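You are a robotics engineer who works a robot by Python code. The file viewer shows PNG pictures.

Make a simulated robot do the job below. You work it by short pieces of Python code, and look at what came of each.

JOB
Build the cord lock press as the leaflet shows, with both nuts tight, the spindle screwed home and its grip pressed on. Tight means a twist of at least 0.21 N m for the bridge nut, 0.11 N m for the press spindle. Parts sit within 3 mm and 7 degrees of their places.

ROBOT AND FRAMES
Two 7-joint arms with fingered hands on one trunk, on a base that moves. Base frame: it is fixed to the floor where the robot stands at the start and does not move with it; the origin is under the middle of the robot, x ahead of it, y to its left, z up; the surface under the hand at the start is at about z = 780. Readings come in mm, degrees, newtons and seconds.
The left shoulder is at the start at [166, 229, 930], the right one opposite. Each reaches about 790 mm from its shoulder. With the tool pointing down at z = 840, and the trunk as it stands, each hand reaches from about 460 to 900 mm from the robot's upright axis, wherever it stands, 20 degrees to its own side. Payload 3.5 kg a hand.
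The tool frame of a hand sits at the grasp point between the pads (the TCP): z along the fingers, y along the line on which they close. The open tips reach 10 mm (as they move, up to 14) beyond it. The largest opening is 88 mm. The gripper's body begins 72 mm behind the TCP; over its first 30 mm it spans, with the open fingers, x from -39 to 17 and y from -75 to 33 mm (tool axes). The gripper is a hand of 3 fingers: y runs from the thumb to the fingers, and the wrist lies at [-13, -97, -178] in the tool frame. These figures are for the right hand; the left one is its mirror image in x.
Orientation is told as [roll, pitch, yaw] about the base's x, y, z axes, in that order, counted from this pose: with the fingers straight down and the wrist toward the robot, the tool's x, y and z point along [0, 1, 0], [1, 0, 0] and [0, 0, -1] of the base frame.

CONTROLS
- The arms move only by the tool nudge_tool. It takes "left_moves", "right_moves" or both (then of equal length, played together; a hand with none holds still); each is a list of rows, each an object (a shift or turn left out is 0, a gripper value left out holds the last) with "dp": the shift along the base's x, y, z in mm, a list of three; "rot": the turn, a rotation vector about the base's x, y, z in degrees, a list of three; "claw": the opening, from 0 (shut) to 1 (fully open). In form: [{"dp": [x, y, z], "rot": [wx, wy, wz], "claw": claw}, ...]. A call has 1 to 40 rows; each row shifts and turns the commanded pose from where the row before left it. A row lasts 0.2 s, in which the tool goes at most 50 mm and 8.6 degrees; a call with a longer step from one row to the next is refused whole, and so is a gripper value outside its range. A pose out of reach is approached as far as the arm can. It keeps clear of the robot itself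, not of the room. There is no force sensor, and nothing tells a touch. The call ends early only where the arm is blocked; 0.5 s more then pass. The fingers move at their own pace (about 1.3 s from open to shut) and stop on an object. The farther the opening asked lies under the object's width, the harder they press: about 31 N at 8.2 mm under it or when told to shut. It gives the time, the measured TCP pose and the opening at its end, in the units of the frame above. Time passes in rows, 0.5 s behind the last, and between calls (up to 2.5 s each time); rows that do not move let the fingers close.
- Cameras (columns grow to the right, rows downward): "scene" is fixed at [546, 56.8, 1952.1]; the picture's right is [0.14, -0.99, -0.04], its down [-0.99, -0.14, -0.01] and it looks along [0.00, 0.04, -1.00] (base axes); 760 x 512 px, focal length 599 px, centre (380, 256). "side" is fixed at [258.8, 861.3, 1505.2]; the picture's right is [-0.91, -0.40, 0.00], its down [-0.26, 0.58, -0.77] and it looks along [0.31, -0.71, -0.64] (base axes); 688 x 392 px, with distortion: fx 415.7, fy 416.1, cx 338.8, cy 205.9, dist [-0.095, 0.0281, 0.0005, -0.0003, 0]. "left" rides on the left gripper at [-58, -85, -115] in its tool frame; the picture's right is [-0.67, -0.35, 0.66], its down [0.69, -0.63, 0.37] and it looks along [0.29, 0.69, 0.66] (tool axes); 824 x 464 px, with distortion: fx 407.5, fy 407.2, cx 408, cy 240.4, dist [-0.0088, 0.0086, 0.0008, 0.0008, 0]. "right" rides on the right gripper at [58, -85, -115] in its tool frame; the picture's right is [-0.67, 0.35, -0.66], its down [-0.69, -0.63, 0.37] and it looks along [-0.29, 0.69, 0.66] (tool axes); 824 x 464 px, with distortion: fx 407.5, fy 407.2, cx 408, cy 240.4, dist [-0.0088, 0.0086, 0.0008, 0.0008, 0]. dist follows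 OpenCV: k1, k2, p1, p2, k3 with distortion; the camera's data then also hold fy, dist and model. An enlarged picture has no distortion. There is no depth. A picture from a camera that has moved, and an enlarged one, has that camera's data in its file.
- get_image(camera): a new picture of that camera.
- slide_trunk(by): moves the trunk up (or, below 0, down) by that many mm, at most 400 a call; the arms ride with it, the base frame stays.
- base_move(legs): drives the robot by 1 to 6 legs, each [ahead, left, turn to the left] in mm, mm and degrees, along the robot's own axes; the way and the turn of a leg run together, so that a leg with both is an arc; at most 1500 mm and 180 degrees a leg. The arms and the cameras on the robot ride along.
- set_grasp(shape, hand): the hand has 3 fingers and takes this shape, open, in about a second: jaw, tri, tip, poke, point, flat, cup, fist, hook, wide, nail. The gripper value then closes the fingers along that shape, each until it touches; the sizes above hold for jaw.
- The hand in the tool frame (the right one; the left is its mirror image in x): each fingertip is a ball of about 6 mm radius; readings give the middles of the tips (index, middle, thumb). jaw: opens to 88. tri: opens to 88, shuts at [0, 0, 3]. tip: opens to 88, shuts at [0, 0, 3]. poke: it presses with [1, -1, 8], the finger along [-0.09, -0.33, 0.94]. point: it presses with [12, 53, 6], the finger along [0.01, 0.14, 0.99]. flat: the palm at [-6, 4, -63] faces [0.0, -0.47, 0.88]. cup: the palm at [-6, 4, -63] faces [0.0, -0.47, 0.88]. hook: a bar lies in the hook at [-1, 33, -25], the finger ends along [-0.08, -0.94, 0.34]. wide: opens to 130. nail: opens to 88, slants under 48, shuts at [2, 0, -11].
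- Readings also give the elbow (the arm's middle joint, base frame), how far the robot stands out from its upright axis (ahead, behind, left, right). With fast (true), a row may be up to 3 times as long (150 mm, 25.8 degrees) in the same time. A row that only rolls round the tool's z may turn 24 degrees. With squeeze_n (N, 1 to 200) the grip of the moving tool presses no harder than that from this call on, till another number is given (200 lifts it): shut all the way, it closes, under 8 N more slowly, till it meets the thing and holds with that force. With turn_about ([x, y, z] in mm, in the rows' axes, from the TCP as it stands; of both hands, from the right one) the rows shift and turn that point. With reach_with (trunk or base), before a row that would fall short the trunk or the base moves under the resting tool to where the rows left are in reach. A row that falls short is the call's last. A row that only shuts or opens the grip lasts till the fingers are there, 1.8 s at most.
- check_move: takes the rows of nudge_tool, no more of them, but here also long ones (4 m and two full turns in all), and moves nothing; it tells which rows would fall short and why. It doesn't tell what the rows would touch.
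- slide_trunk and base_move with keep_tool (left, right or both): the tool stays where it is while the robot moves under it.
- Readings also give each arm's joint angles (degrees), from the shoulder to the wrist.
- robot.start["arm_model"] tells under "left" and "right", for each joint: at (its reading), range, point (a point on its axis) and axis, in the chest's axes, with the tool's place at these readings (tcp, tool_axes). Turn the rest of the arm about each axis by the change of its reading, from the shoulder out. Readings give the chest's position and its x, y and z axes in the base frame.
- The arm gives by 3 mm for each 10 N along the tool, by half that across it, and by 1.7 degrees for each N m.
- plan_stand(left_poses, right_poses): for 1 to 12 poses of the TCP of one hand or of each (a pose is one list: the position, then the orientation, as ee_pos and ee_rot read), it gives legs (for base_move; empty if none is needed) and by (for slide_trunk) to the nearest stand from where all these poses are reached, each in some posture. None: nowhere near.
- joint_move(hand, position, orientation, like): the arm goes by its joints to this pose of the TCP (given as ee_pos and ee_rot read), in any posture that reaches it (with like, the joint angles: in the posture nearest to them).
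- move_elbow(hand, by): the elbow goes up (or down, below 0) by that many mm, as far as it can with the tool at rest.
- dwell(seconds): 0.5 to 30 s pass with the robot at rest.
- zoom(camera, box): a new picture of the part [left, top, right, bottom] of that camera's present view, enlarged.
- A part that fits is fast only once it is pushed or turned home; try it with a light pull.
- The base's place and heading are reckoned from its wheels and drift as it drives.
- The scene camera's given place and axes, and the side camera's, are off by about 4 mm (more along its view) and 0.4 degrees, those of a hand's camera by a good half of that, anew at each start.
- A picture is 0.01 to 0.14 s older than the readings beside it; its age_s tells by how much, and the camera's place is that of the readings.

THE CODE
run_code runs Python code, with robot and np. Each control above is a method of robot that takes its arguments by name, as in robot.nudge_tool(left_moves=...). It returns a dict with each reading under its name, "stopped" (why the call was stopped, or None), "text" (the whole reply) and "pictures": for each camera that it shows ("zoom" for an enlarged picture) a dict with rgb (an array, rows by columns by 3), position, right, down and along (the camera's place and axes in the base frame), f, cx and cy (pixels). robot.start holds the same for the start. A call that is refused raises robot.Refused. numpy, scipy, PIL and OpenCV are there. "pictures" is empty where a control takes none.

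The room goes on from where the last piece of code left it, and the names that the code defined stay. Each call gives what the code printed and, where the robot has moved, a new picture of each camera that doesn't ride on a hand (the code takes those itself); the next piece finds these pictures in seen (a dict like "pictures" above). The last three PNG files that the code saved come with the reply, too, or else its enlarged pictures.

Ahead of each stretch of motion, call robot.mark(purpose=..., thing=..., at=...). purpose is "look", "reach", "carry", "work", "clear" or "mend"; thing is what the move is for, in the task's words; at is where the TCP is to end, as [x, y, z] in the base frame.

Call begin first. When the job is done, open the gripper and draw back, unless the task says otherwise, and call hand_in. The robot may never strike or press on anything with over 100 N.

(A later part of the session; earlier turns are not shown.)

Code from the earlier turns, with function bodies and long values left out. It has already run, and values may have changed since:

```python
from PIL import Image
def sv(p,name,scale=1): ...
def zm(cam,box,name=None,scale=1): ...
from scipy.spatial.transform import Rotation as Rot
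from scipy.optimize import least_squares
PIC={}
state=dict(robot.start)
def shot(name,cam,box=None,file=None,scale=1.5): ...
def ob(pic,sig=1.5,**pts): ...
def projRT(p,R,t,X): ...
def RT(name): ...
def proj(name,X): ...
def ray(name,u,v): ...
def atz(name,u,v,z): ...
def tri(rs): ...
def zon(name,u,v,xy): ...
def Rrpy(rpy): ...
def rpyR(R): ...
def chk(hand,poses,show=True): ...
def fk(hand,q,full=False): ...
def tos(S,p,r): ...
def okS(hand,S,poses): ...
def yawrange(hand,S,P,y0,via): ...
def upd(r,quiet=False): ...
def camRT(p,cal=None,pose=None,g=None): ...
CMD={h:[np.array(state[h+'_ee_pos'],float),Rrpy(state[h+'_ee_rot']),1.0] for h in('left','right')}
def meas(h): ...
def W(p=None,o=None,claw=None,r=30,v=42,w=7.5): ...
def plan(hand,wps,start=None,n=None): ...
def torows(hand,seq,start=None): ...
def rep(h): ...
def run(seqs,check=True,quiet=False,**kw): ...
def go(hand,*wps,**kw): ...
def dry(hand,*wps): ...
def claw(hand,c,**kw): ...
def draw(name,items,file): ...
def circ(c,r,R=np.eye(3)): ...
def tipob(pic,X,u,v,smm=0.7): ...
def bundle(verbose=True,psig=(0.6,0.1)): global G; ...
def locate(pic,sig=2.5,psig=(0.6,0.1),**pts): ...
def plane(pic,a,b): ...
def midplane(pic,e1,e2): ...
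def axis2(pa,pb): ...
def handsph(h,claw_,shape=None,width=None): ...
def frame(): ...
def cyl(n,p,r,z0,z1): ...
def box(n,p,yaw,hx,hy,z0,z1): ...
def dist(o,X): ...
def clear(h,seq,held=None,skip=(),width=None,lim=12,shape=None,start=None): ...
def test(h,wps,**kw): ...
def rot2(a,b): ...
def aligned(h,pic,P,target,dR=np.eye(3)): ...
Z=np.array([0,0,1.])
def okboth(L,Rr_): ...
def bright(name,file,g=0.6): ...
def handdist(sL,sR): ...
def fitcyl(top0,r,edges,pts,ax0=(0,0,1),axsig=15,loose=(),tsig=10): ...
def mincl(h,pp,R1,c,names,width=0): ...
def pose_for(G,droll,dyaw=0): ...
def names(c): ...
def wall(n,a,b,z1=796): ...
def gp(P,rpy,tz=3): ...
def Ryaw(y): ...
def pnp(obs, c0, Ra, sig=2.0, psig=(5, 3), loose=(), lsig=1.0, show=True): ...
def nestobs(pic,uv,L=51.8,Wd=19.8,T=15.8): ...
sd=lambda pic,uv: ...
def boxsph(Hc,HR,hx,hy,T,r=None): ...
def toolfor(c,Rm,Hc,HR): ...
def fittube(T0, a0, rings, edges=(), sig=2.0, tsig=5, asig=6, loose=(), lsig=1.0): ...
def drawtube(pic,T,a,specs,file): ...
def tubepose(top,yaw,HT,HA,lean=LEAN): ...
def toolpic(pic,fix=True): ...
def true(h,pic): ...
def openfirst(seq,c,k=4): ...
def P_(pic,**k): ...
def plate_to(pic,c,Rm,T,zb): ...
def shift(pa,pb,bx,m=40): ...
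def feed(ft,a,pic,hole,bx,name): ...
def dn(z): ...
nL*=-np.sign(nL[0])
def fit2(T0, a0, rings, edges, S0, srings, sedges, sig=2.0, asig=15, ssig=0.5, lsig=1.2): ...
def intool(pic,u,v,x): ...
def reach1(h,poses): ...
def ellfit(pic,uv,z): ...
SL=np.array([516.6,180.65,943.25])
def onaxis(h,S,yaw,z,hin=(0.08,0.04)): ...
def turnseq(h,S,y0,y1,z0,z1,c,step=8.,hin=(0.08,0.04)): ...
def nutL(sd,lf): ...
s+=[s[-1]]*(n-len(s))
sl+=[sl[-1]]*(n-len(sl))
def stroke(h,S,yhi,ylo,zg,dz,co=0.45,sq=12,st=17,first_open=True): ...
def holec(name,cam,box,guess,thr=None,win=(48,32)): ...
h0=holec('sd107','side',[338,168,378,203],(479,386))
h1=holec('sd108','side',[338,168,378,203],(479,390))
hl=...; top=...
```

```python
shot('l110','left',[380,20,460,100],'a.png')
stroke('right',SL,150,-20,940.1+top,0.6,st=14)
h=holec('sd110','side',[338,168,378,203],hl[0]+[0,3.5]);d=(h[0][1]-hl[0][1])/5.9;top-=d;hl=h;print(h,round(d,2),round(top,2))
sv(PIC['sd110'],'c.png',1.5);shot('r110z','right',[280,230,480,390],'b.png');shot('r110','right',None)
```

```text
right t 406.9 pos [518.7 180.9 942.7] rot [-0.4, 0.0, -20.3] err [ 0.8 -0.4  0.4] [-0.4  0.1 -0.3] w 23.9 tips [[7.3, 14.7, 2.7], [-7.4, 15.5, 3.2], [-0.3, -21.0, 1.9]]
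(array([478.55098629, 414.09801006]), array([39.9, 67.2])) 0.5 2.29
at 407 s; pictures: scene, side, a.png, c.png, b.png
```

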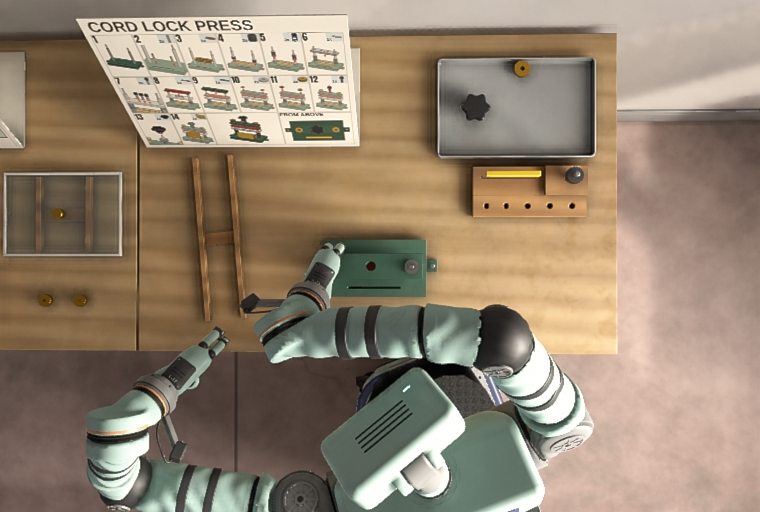

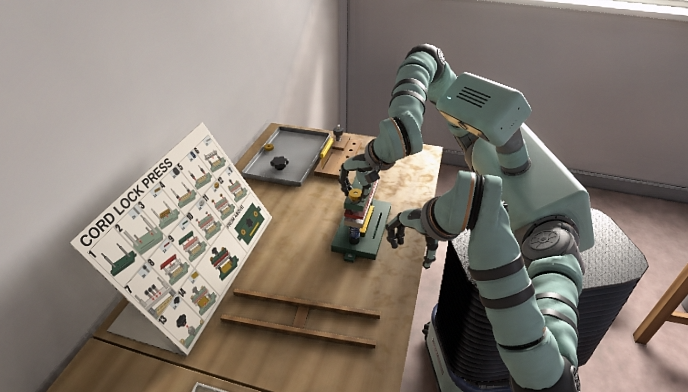

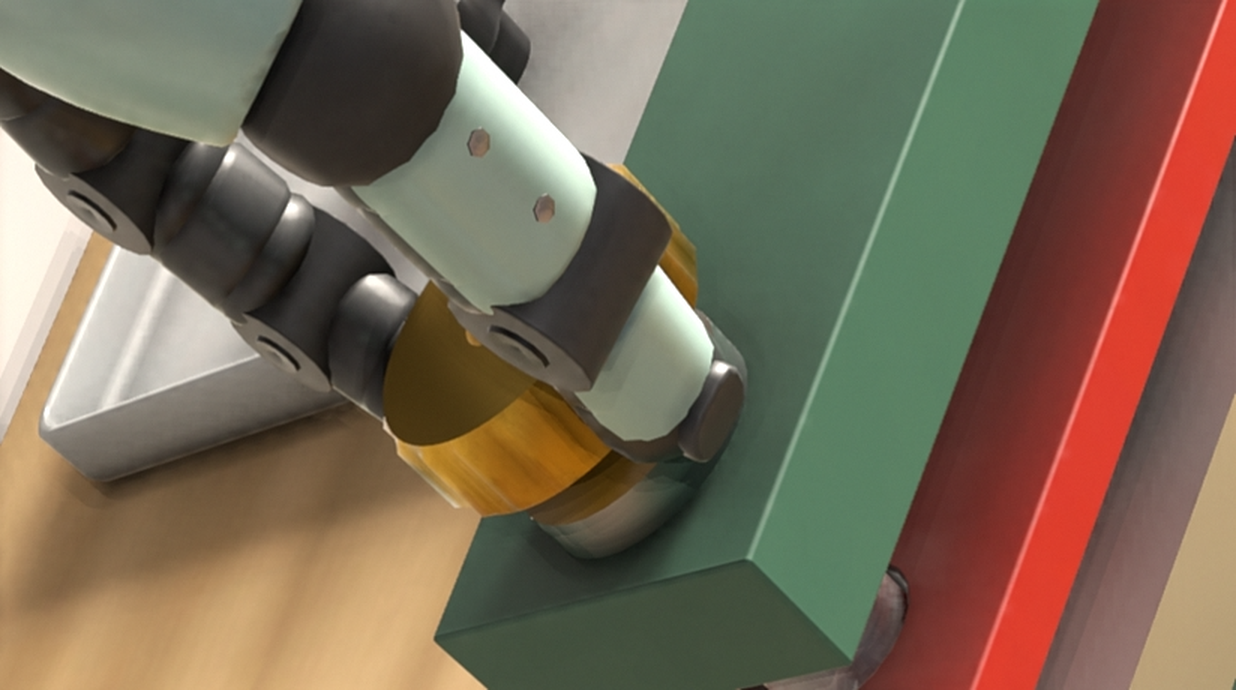

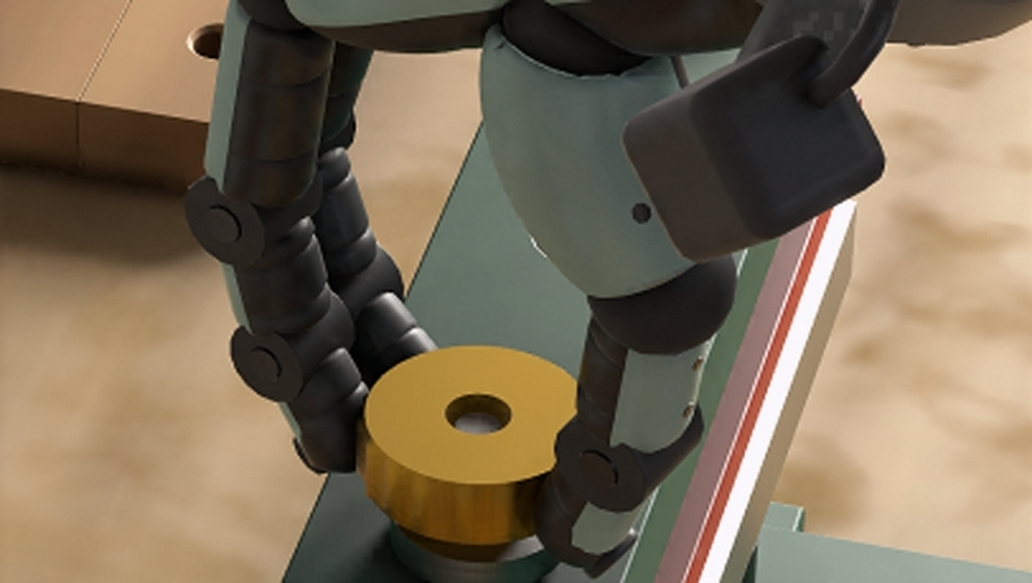

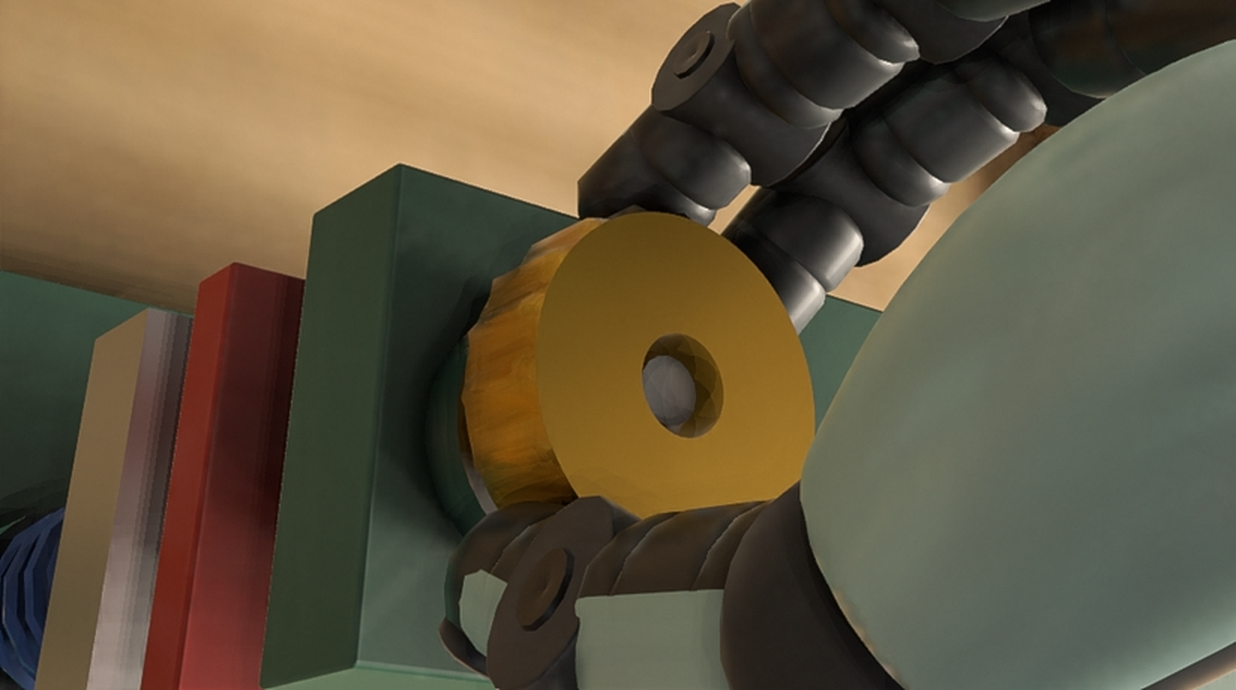

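```python
def regrip(h,S,yhi,zg,co=0.45,sq=12):
    p,R,c=CMD[h];y=np.degrees(np.arctan2(R[1,1],R[0,1]))
    seq=[(p,R,co)] if c<co-1e-6 else []
    seq+=turnseq(h,S,y,yhi,p[2],zg,co,21)
    seq+=[(seq[-1][0],seq[-1][1],0.)]
    return run({h:seq},squeeze_n=sq)
def turn(h,S,y1,dz=0,st=10,**kw):
    p,R,c=CMD[h];y=np.degrees(np.arctan2(R[1,1],R[0,1]))
    return run({h:turnseq(h,S,y,y1,p[2],p[2]-dz,c,st)},**kw)
regrip('right',SL,150,940.1+2.2)
shot('r111z','right',[330,260,430,360],'a.png')
turn('right',SL,80,0.2)
shot('r112z','right',[330,260,430,360],'b.png');shot('sd112','side',[338,172,378,207],'c.png')
```

```text
right t 411.6 pos [515.6 180.5 941.3] rot [-0.3, 0.0, 149.7] err [ 0.4 -0.7 -1. ] [ 0.3 -0.2 -0.3] w 24.5 tips [[8.0, 17.1, 3.7], [-7.1, 18.3, 3.6], [-0.2, -19.8, 2.0]]
right t 413.6 pos [517.8 180.6 941.4] rot [0.1, 0.3, 79.7] err [ 1.7 -1.8 -0.7] [-0.3  0.2 -0.3] w 24.1 tips [[7.7, 16.4, 3.0], [-7.5, 16.2, 1.7], [-2.4, -19.4, 1.6]]
at 414 s; pictures: scene, side, a.png, b.png, c.png
```

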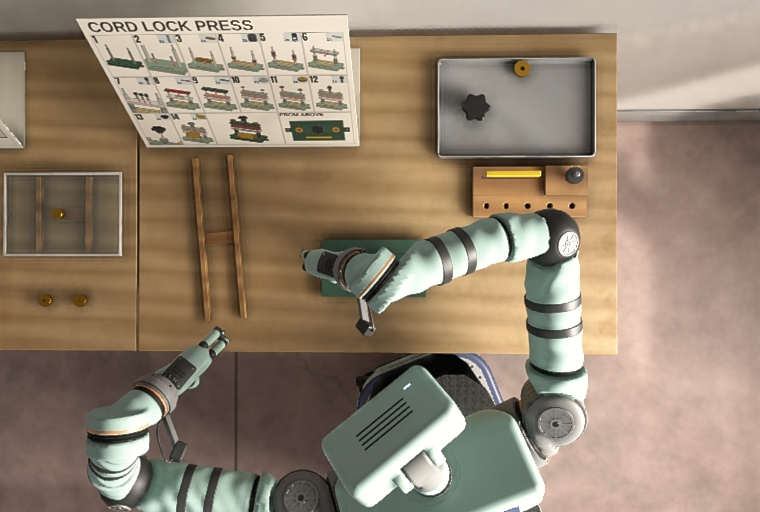

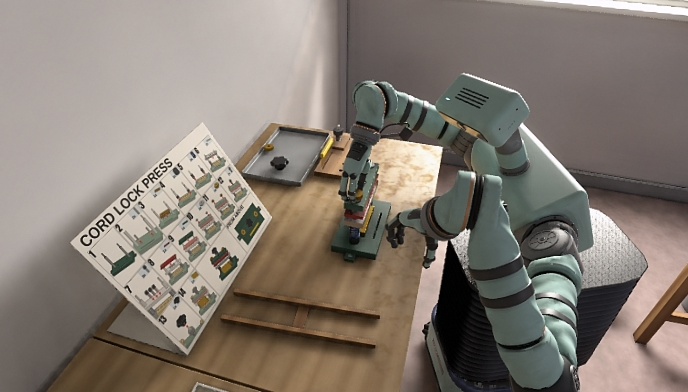

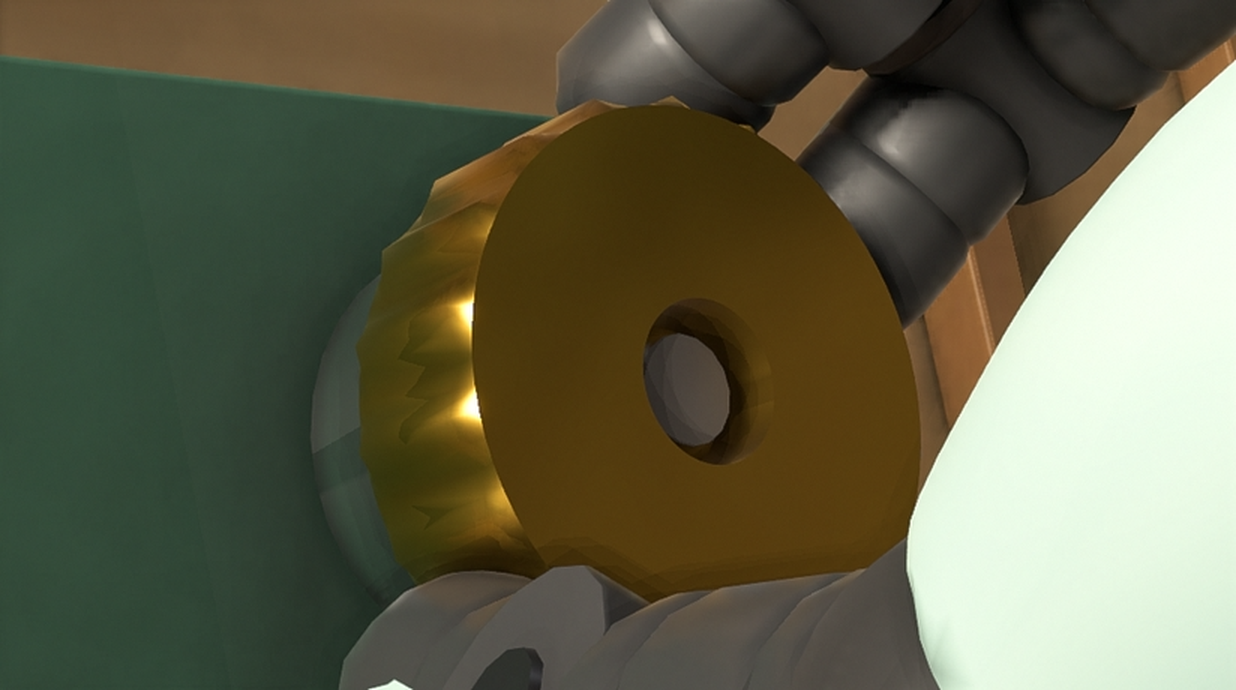

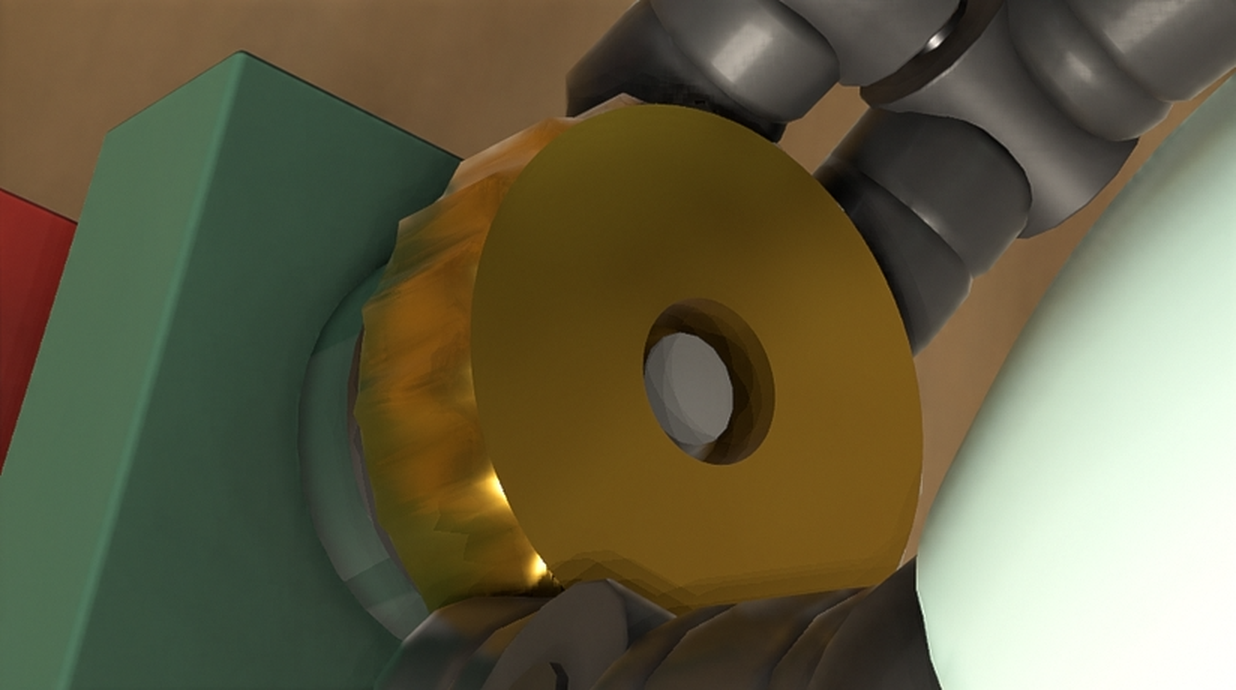

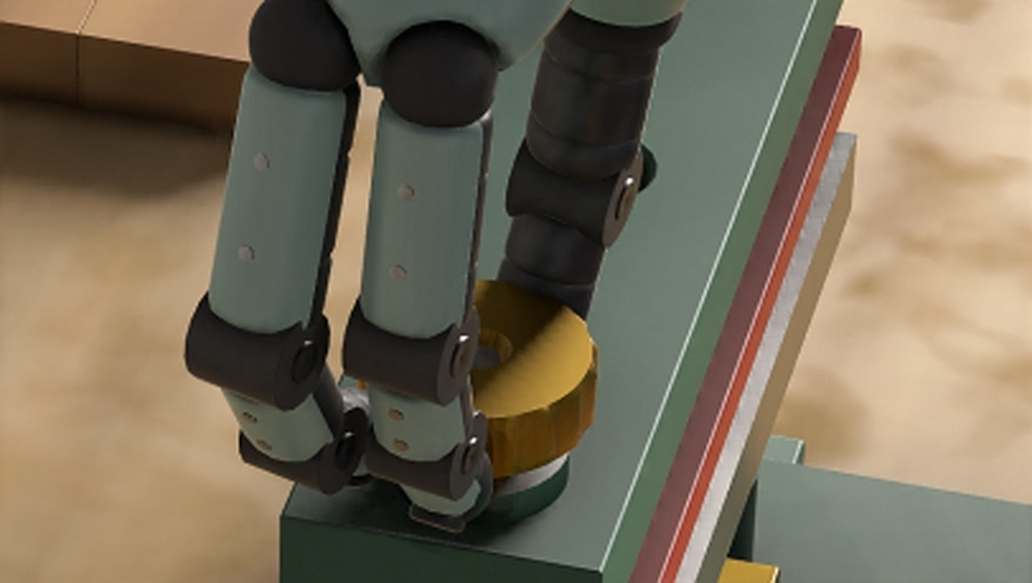

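```python
shot('r112','right',None)
claw('right',0,squeeze_n=31)
shot('r113','right',None);shot('r113z','right',[330,260,430,360],'a.png')
turn('right',SL,50,0.05,st=6)
shot('r114','right',None,'c.png');shot('r114z','right',[330,260,430,360],'b.png');print(state['right_joint angles'])
```

```text
right t 414.2 pos [518.  181.1 940.5] rot [0.1, 0.3, 79.7] err [ 1.9 -1.3 -1.6] [-0.3  0.2 -0.3] w 20.1 tips [[10.6, 16.0, 2.7], [-7.8, 14.8, 2.4], [-1.2, -18.1, 2.3]]
right t 415.8 pos [517.1 181.6 942.1] rot [-0.1, 0.1, 50.0] err [ 0.3 -0.9  0. ] [-0.1 -0.   0. ] w 18.8 tips [[2.0, 17.0, 3.3], [-6.5, 14.7, 2.5], [-4.0, -18.1, 1.7]]
[141.1, 48.8, -70.7, 103.9, 117.9, -103.4, 101.5]
at 416 s; pictures: scene, side, a.png, c.png, b.png
```

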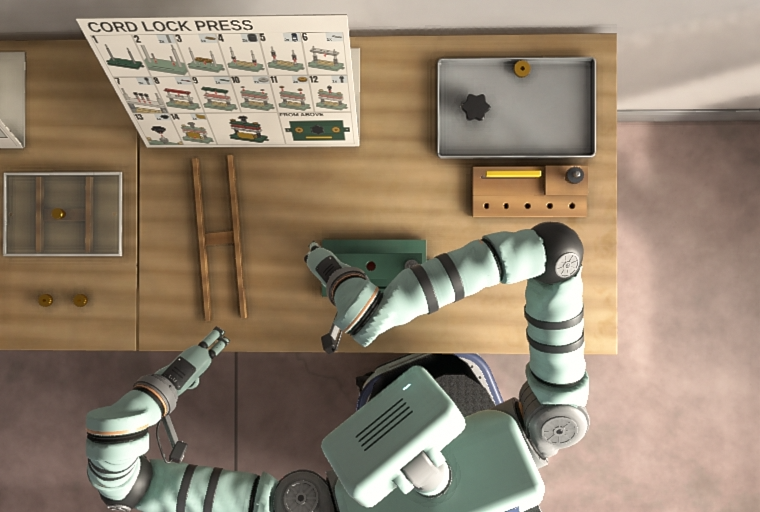

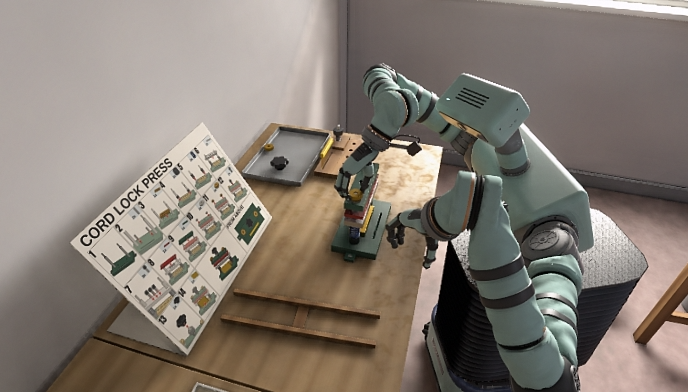

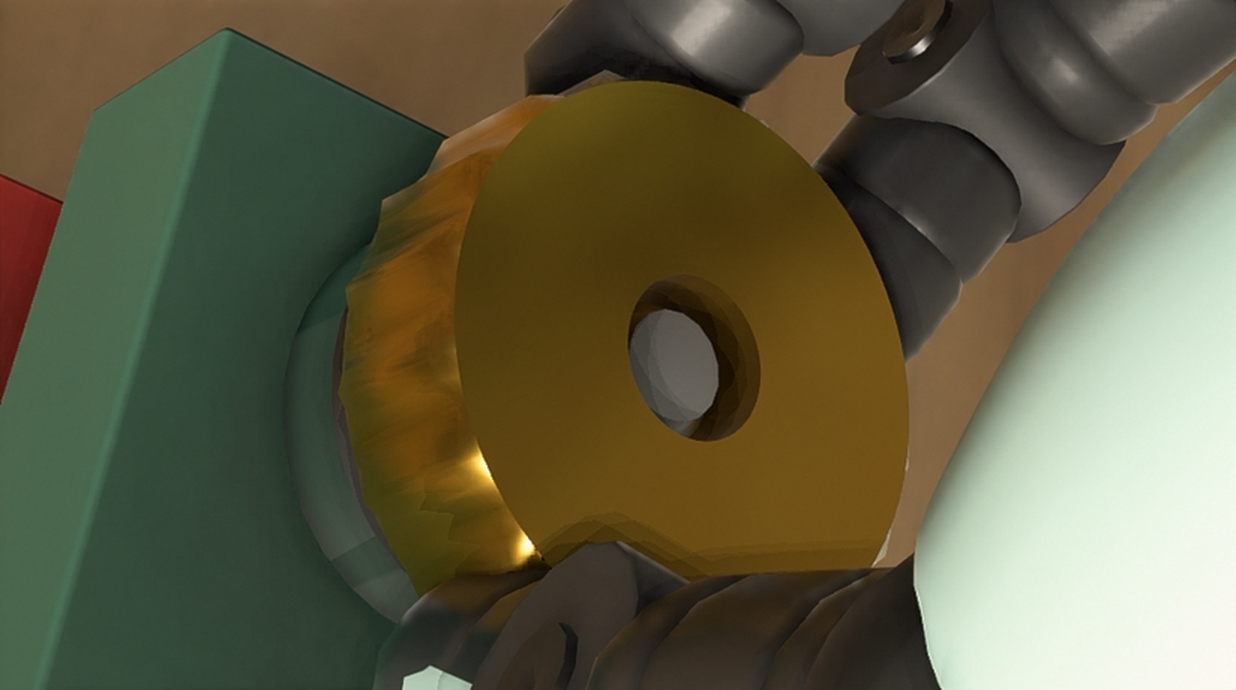

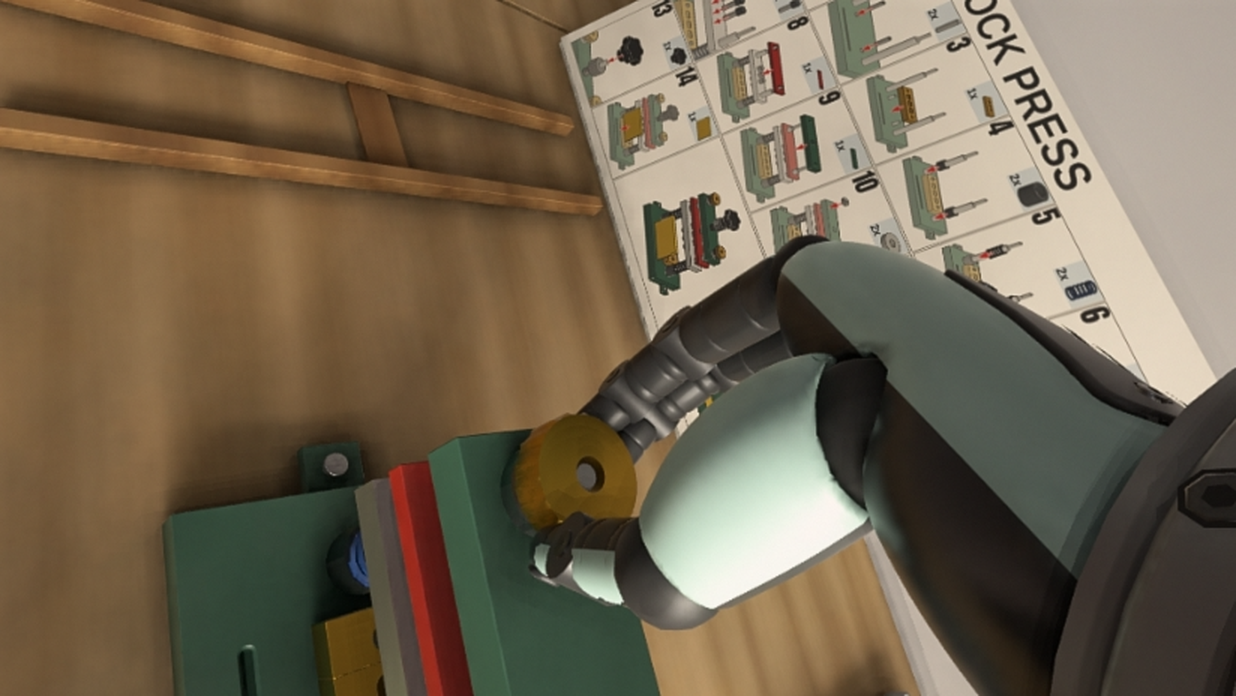

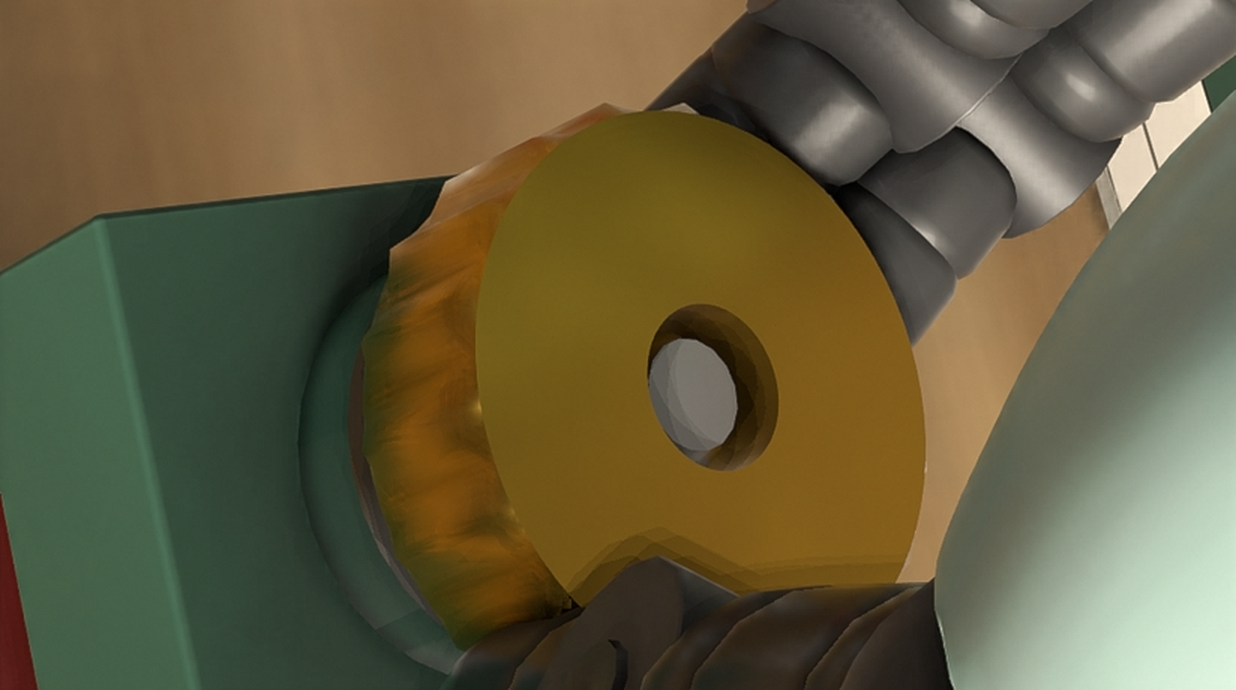

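```python
def ribs(pic,hc,pts,ztop=945.4,dep=9.5):
    c=atz(pic,*hc,ztop);P=np.array([atz(pic,u,v,ztop-dep) for u,v in pts])-c;an=np.degrees(np.arctan2(P[:,1],P[:,0]));print(pic,an.round(1),(an%20).round(1),np.hypot(P[:,0],P[:,1]).round(1))
ribs('r111z',(708,381),[(434,181),(383,251),(357,348),(361,465)])
ribs('r112z',(709,381),[(461,161),(399,222),(364,308),(355,410),(377,525)])
ribs('r113z',(694,357),[(444,140),(383,200),(346,287),(340,391)])
ribs('r114z',(713,387),[(446,181),(391,250),(364,345),(366,456)])
shot('r114b','right',None)
claw('right',0.45)
shot('r115','right',None,'c.png');shot('r115z','right',[330,260,430,360],'b.png');print(state['right_joint angles'])
import cv2
def relpose(A,B,planes,show=True):
    # camera motion between two pictures of the same camera, from features on known planes
    g=lambda n:cv2.cvtColor(np.asarray(PIC[n]['rgb']).astype('uint8'),cv2.COLOR_RGB2GRAY)
    a,b=g(A),g(B);s=PIC[A]['scale'];X=[];U=[];lab=[]
    b=np.clip(b.astype(float)*a.mean()/b.mean(),0,255).astype('uint8')
    for k,(poly,P0,n) in enumerate(planes):
        m=np.zeros_like(a);cv2.fillPoly(m,[(np.array(poly)/s).astype(int)],255)
        f=cv2.goodFeaturesToTrack(a,150,0.03,4,mask=m)
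        f2,ok,e=cv2.calcOpticalFlowPyrLK(a,b,f,None,winSize=(11,11),maxLevel=2)
        for p,q,o in zip(f[:,0],f2[:,0],ok[:,0]):
            if o:
                t,d=ray(A,*((p+.5)*s));X.append(t+d*((np.array(P0)-t)@n)/(d@n));U.append((q-p)*s);lab.append(k)
    X=np.array(X);U=np.array(U);pp,RR=true(PIC[A]['cam'],A);u0=proj(A,X)
    def f(x): return ((proj(A,pp+(X-pp-x[:3])@Rot.from_rotvec(np.radians(x[3:])).as_matrix())-u0)-U).ravel()
    r=least_squares(f,np.zeros(6),loss='soft_l1',f_scale=0.3);sd=np.sqrt(np.diag(np.linalg.inv(r.jac.T@r.jac)))*np.median(abs(r.fun))*1.5
    print('shift',r.x[:3].round(2),'rot',r.x[3:].round(3),'sd',sd.round(3),'n',np.bincount(lab),'res',np.median(abs(r.fun)).round(2));return r.x
pl=[([(590,40),(700,5),(960,5),(1080,190),(960,235),(770,215),(670,295),(640,230)],[755,174,782],nL),([(5,5),(560,110),(595,215),(5,140)],[0,0,790],Z),([(165,515),(300,480),(300,440),(365,440),(355,490),(320,540),(300,690),(180,690)],[0,0,796],Z),([(428,445),(500,425),(495,470),(480,560),(445,560)],[0,0,922],Z)]
relpose('r114','r114b',pl);x=relpose('r114b','r115',pl);print('torque',-x[5]/1.7)
```

```text
r111z [-136.  -116.   -95.2  -72.9] [4.  4.  4.8 7.1] [16.  15.7 15.5 15.6]
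r112z [ 145.6  166.3 -173.7 -153.5 -131.9] [5.6 6.3 6.3 6.5 8.1] [16.  15.8 15.5 15.4 15.6]
r113z [ 145.9  166.4 -173.1 -152.6] [5.9 6.4 6.9 7.4] [15.8 15.5 15.3 15.1]
r114z [ 121.9  142.4  163.1 -175.4] [1.9 2.4 3.1 4.6] [15.9 15.6 15.4 15.3]
right t 417.2 pos [517.  181.7 942.4] rot [-0.3, 0.2, 49.8] err [ 0.2 -0.8  0.3] [-0.3 -0.1 -0.2] w 40.4 tips [[5.7, 26.7, 2.8], [-7.3, 26.6, 2.6], [0.3, -26.9, 1.9]]
[141.2, 48.7, -70.9, 103.7, 118.1, -103.5, 101.7]
shift [ 0.02 -0.02 -0.02] rot [0.006 0.    0.004] sd [0.003 0.003 0.006 0.001 0.001 0.001] n [150 150  15  24] res 0.03
shift [-0.25 -0.1   0.74] rot [-0.158  0.034 -0.195] sd [0.026 0.025 0.048 0.008 0.005 0.004] n [150 150  17  19] res 0.16
torque 0.11474198063871331
at 417 s; pictures: scene, side, c.png, b.png
```

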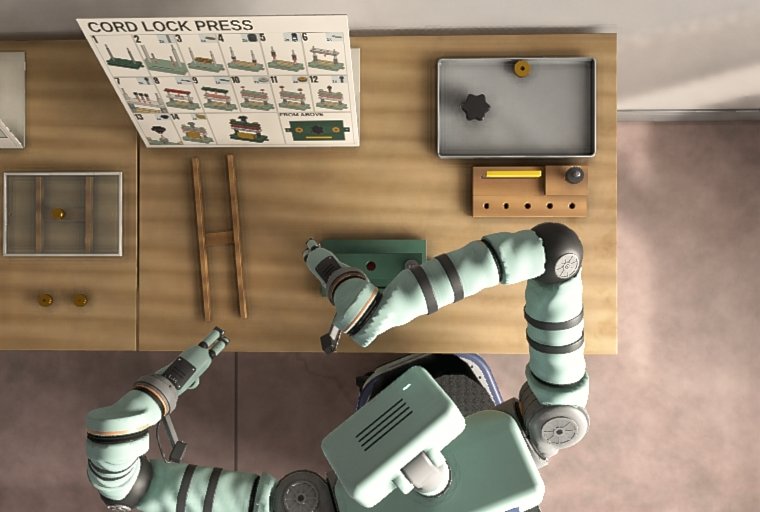

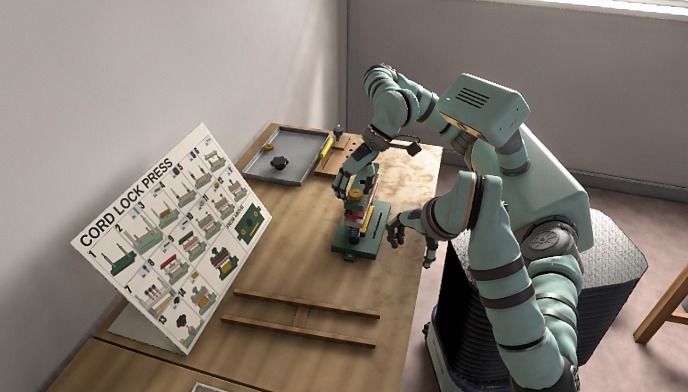

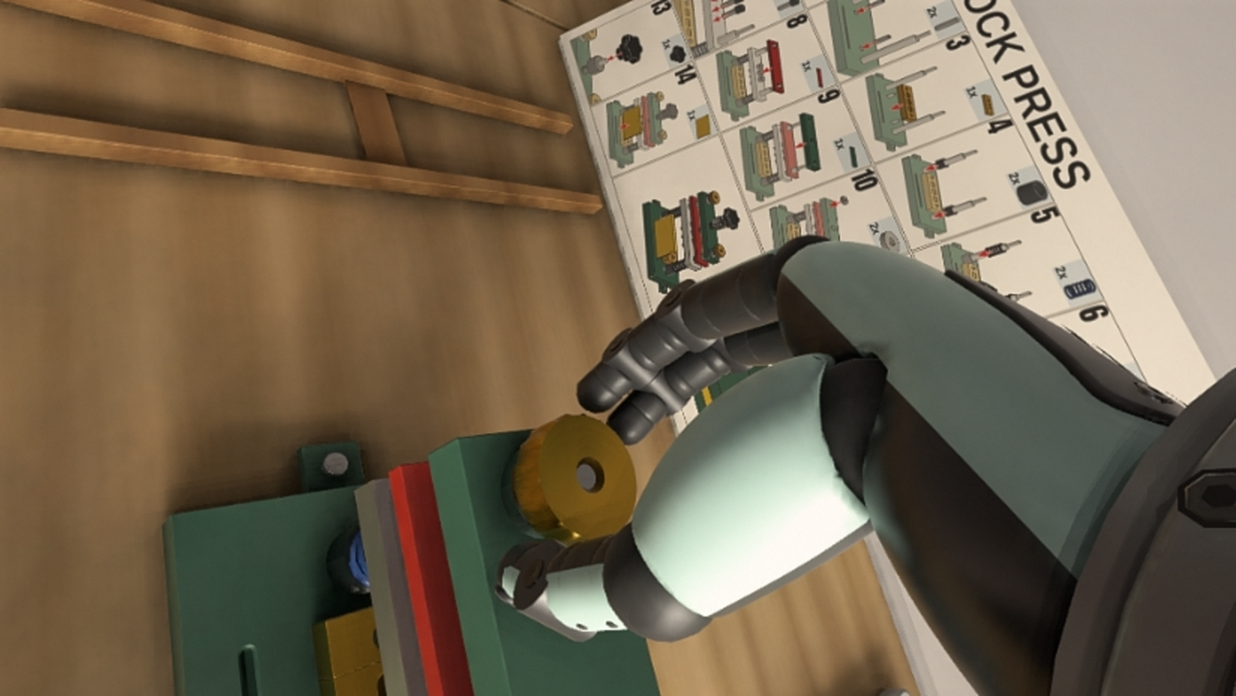

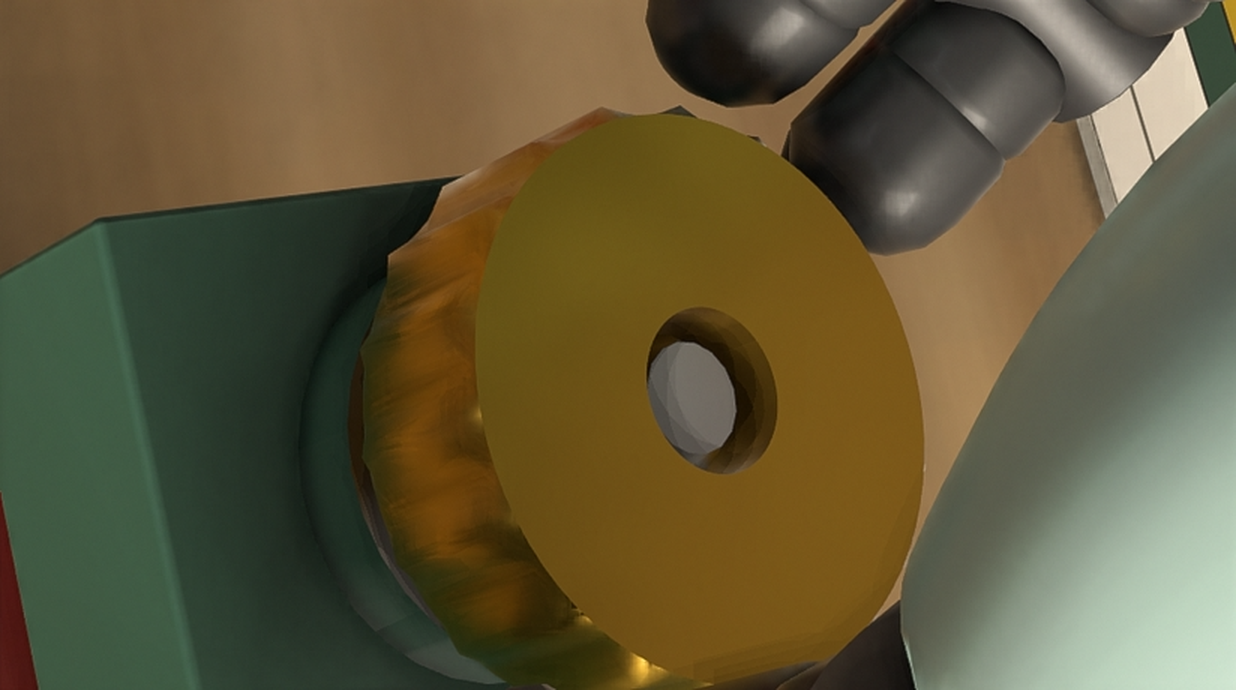

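```python
def strip(pic,S,ztop,dep=9.5,a0=0,a1=200,R0_=15):
    # world-aligned unwrap of the lower rim; the centre is found from the top's bore
    im=np.asarray(PIC[pic]['rgb']).astype('uint8');s=PIC[pic]['scale']
    c=np.array([S[0],S[1],ztop]);g=cv2.GaussianBlur(im.astype('float32').sum(2),(0,0),1.0)
    gm=np.hypot(cv2.Sobel(g,cv2.CV_32F,1,0),cv2.Sobel(g,cv2.CV_32F,0,1));gm=np.sqrt(gm)
    uv=proj(pic,np.vstack([circ(c,R0_),circ(c,4.35)]))/s-.5;best=(-1,)
    for du in range(-45,46):
        for dv in range(-45,46):
            q=np.round(uv+[du,dv]).astype(int);ok=(q[:,0]>=0)&(q[:,0]<g.shape[1])&(q[:,1]>=0)&(q[:,1]<g.shape[0]);v=gm[q[ok,1],q[ok,0]].sum()
            if v>best[0]:best=(v,du,dv)
    an=np.radians(np.arange(a0,a1,1/6));r=np.arange(17.5,12.5,-1/14)
    X=np.stack([c[0]+r[:,None]*np.cos(an),c[1]+r[:,None]*np.sin(an),np.full((len(r),len(an)),ztop-dep)],-1).reshape(-1,3)
    q=(proj(pic,X)/s-.5+best[1:]).reshape(len(r),len(an),2).astype('float32')
    o=cv2.remap(im,q[...,0],q[...,1],cv2.INTER_LINEAR);o=(255*(o/255.)**0.7).astype('uint8')
    for a_ in range(a0-a0%20,a1,20):
        if a_>=a0:o[:12,int((a_-a0)*6)]=[255,0,0];cv2.putText(o,str(a_),(int((a_-a0)*6)+2,10),0,0.35,(255,255,0))
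    cv2.putText(o,pic,(2,64),0,0.5,(0,255,255));return o
claw('right',0,squeeze_n=31)
names=['r115z']
for y in (38,26,14):
    turn('right',SL,y,0.02,st=6);n=f'r116_{y}';shot(n,'right',[330,260,430,360]);names.append(n)
Image.fromarray(np.vstack([strip(n,SL,945.3,a0=40,a1=240) for n in ['r112z','r113z','r114z']+names])).save('a.png');sv(PIC[names[-1]],'b.png',1.5)
```

```text
right t 418.5 pos [517.3 181.6 942.4] rot [-0.3, 0.2, 49.8] err [ 0.5 -0.9  0.3] [-0.3 -0.1 -0.2] w 24.0 tips [[7.7, 16.5, 2.6], [-8.0, 16.0, 3.3], [-0.9, -21.2, 1.7]]
right t 419.8 pos [517.2 181.8 942.2] rot [-0.1, -0.1, 38.2] err [ 0.1 -0.6  0.2] [-0.  -0.1  0.2] w 17.5 tips [[9.8, 13.8, 3.5], [-10.0, 14.5, 3.5], [-5.0, -18.8, 2.0]]
right t 420.8 pos [517.4 181.2 942.3] rot [-0.2, 0.3, 26.2] err [ 0.1 -1.   0.3] [-0.3  0.2  0.2] w 18.9 tips [[4.1, 15.9, 3.1], [-11.0, 13.1, 3.1], [-0.7, -18.7, 2.7]]
right t 421.9 pos [518.6 180.3 941.7] rot [-0.1, 0.2, 13.8] err [ 1.1 -1.8 -0.3] [-0.1  0.2 -0.2] w 17.8 tips [[7.7, 14.5, 3.4], [-4.8, 13.6, 2.8], [-3.9, -19.8, 1.7]]
at 422 s; pictures: scene, side, a.png, b.png
```

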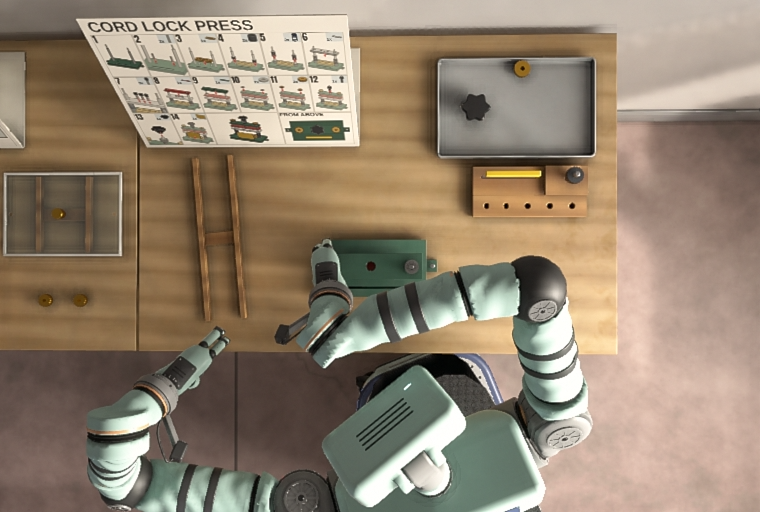

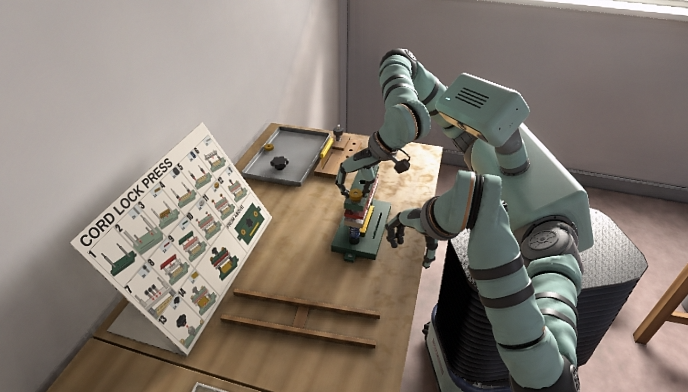

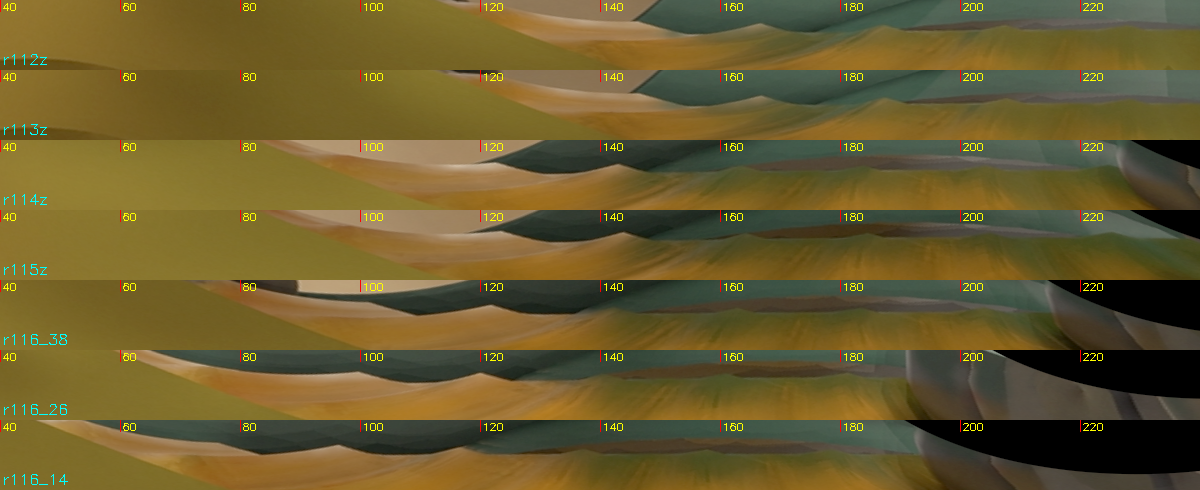

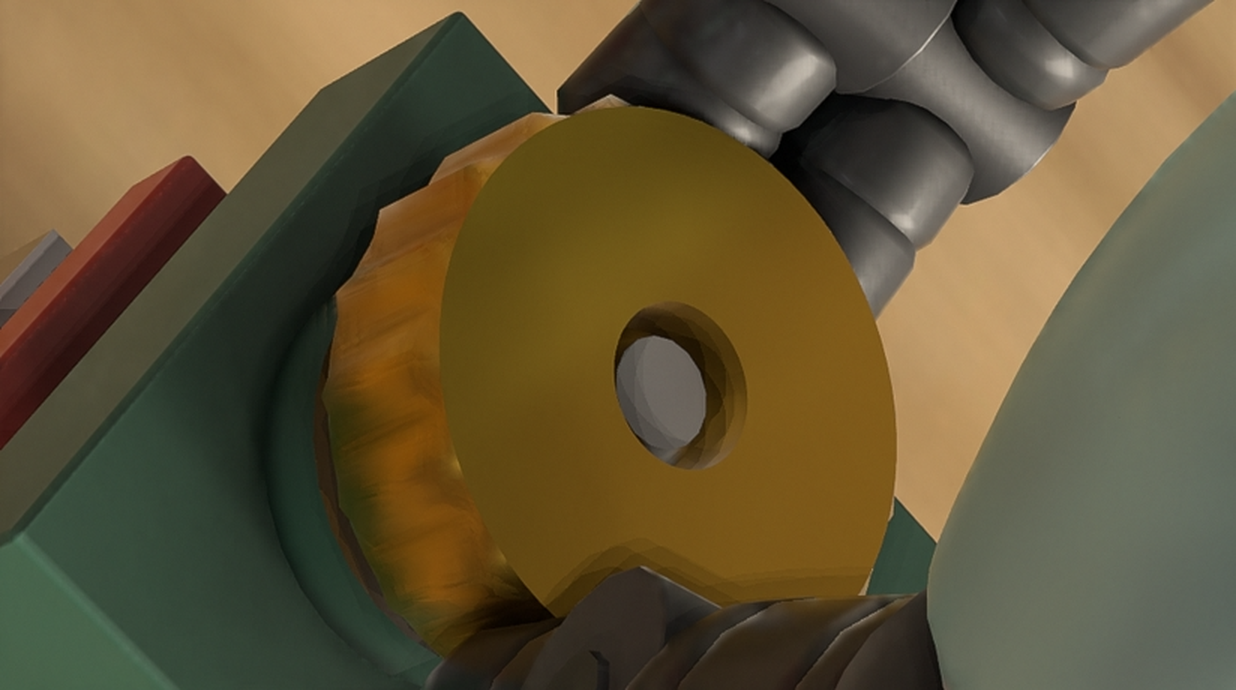

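```python
names=['r116_14']
for y in (8,2,-4,-10,-16):
    turn('right',SL,y,0.0,st=6);n=f'r117_{y}';shot(n,'right',[330,260,430,360]);shot(n+'f','right',None);names.append(n)
    if y<=-4 and state['right_ee_rot'][2]-y>=0.25: break
Image.fromarray(np.vstack([strip(n,SL,945.3,a0=0,a1=200) for n in names])).save('a.png');sv(PIC[names[-1]+'f'],'b.png',1.5)
```

```text
right t 422.7 pos [518.6 179.9 941.6] rot [-0.1, 0.2, 8.0] err [ 1.  -2.  -0.4] [-0.1  0.2  0. ] w 16.9 tips [[9.6, 13.2, 2.5], [-4.8, 13.6, 2.8], [-4.7, -19.3, 1.7]]
right t 423.6 pos [517.7 178.3 942.5] rot [0.0, -0.2, 2.1] err [ 0.  -3.5  0.5] [ 0.  -0.2  0.1] w 17.2 tips [[9.6, 13.2, 2.5], [-6.0, 13.9, 3.0], [-4.7, -19.0, 1.7]]
right t 424.5 pos [516.4 175.6 942.1] rot [-0.4, -0.1, -3.5] err [-1.4 -6.1  0.1] [-0.4 -0.1  0.5] w 16.3 tips [[9.4, 16.1, 3.5], [-9.9, 9.9, 2.5], [0.2, -19.3, 2.4]]
at 424 s; pictures: scene, side, a.png, b.png
```

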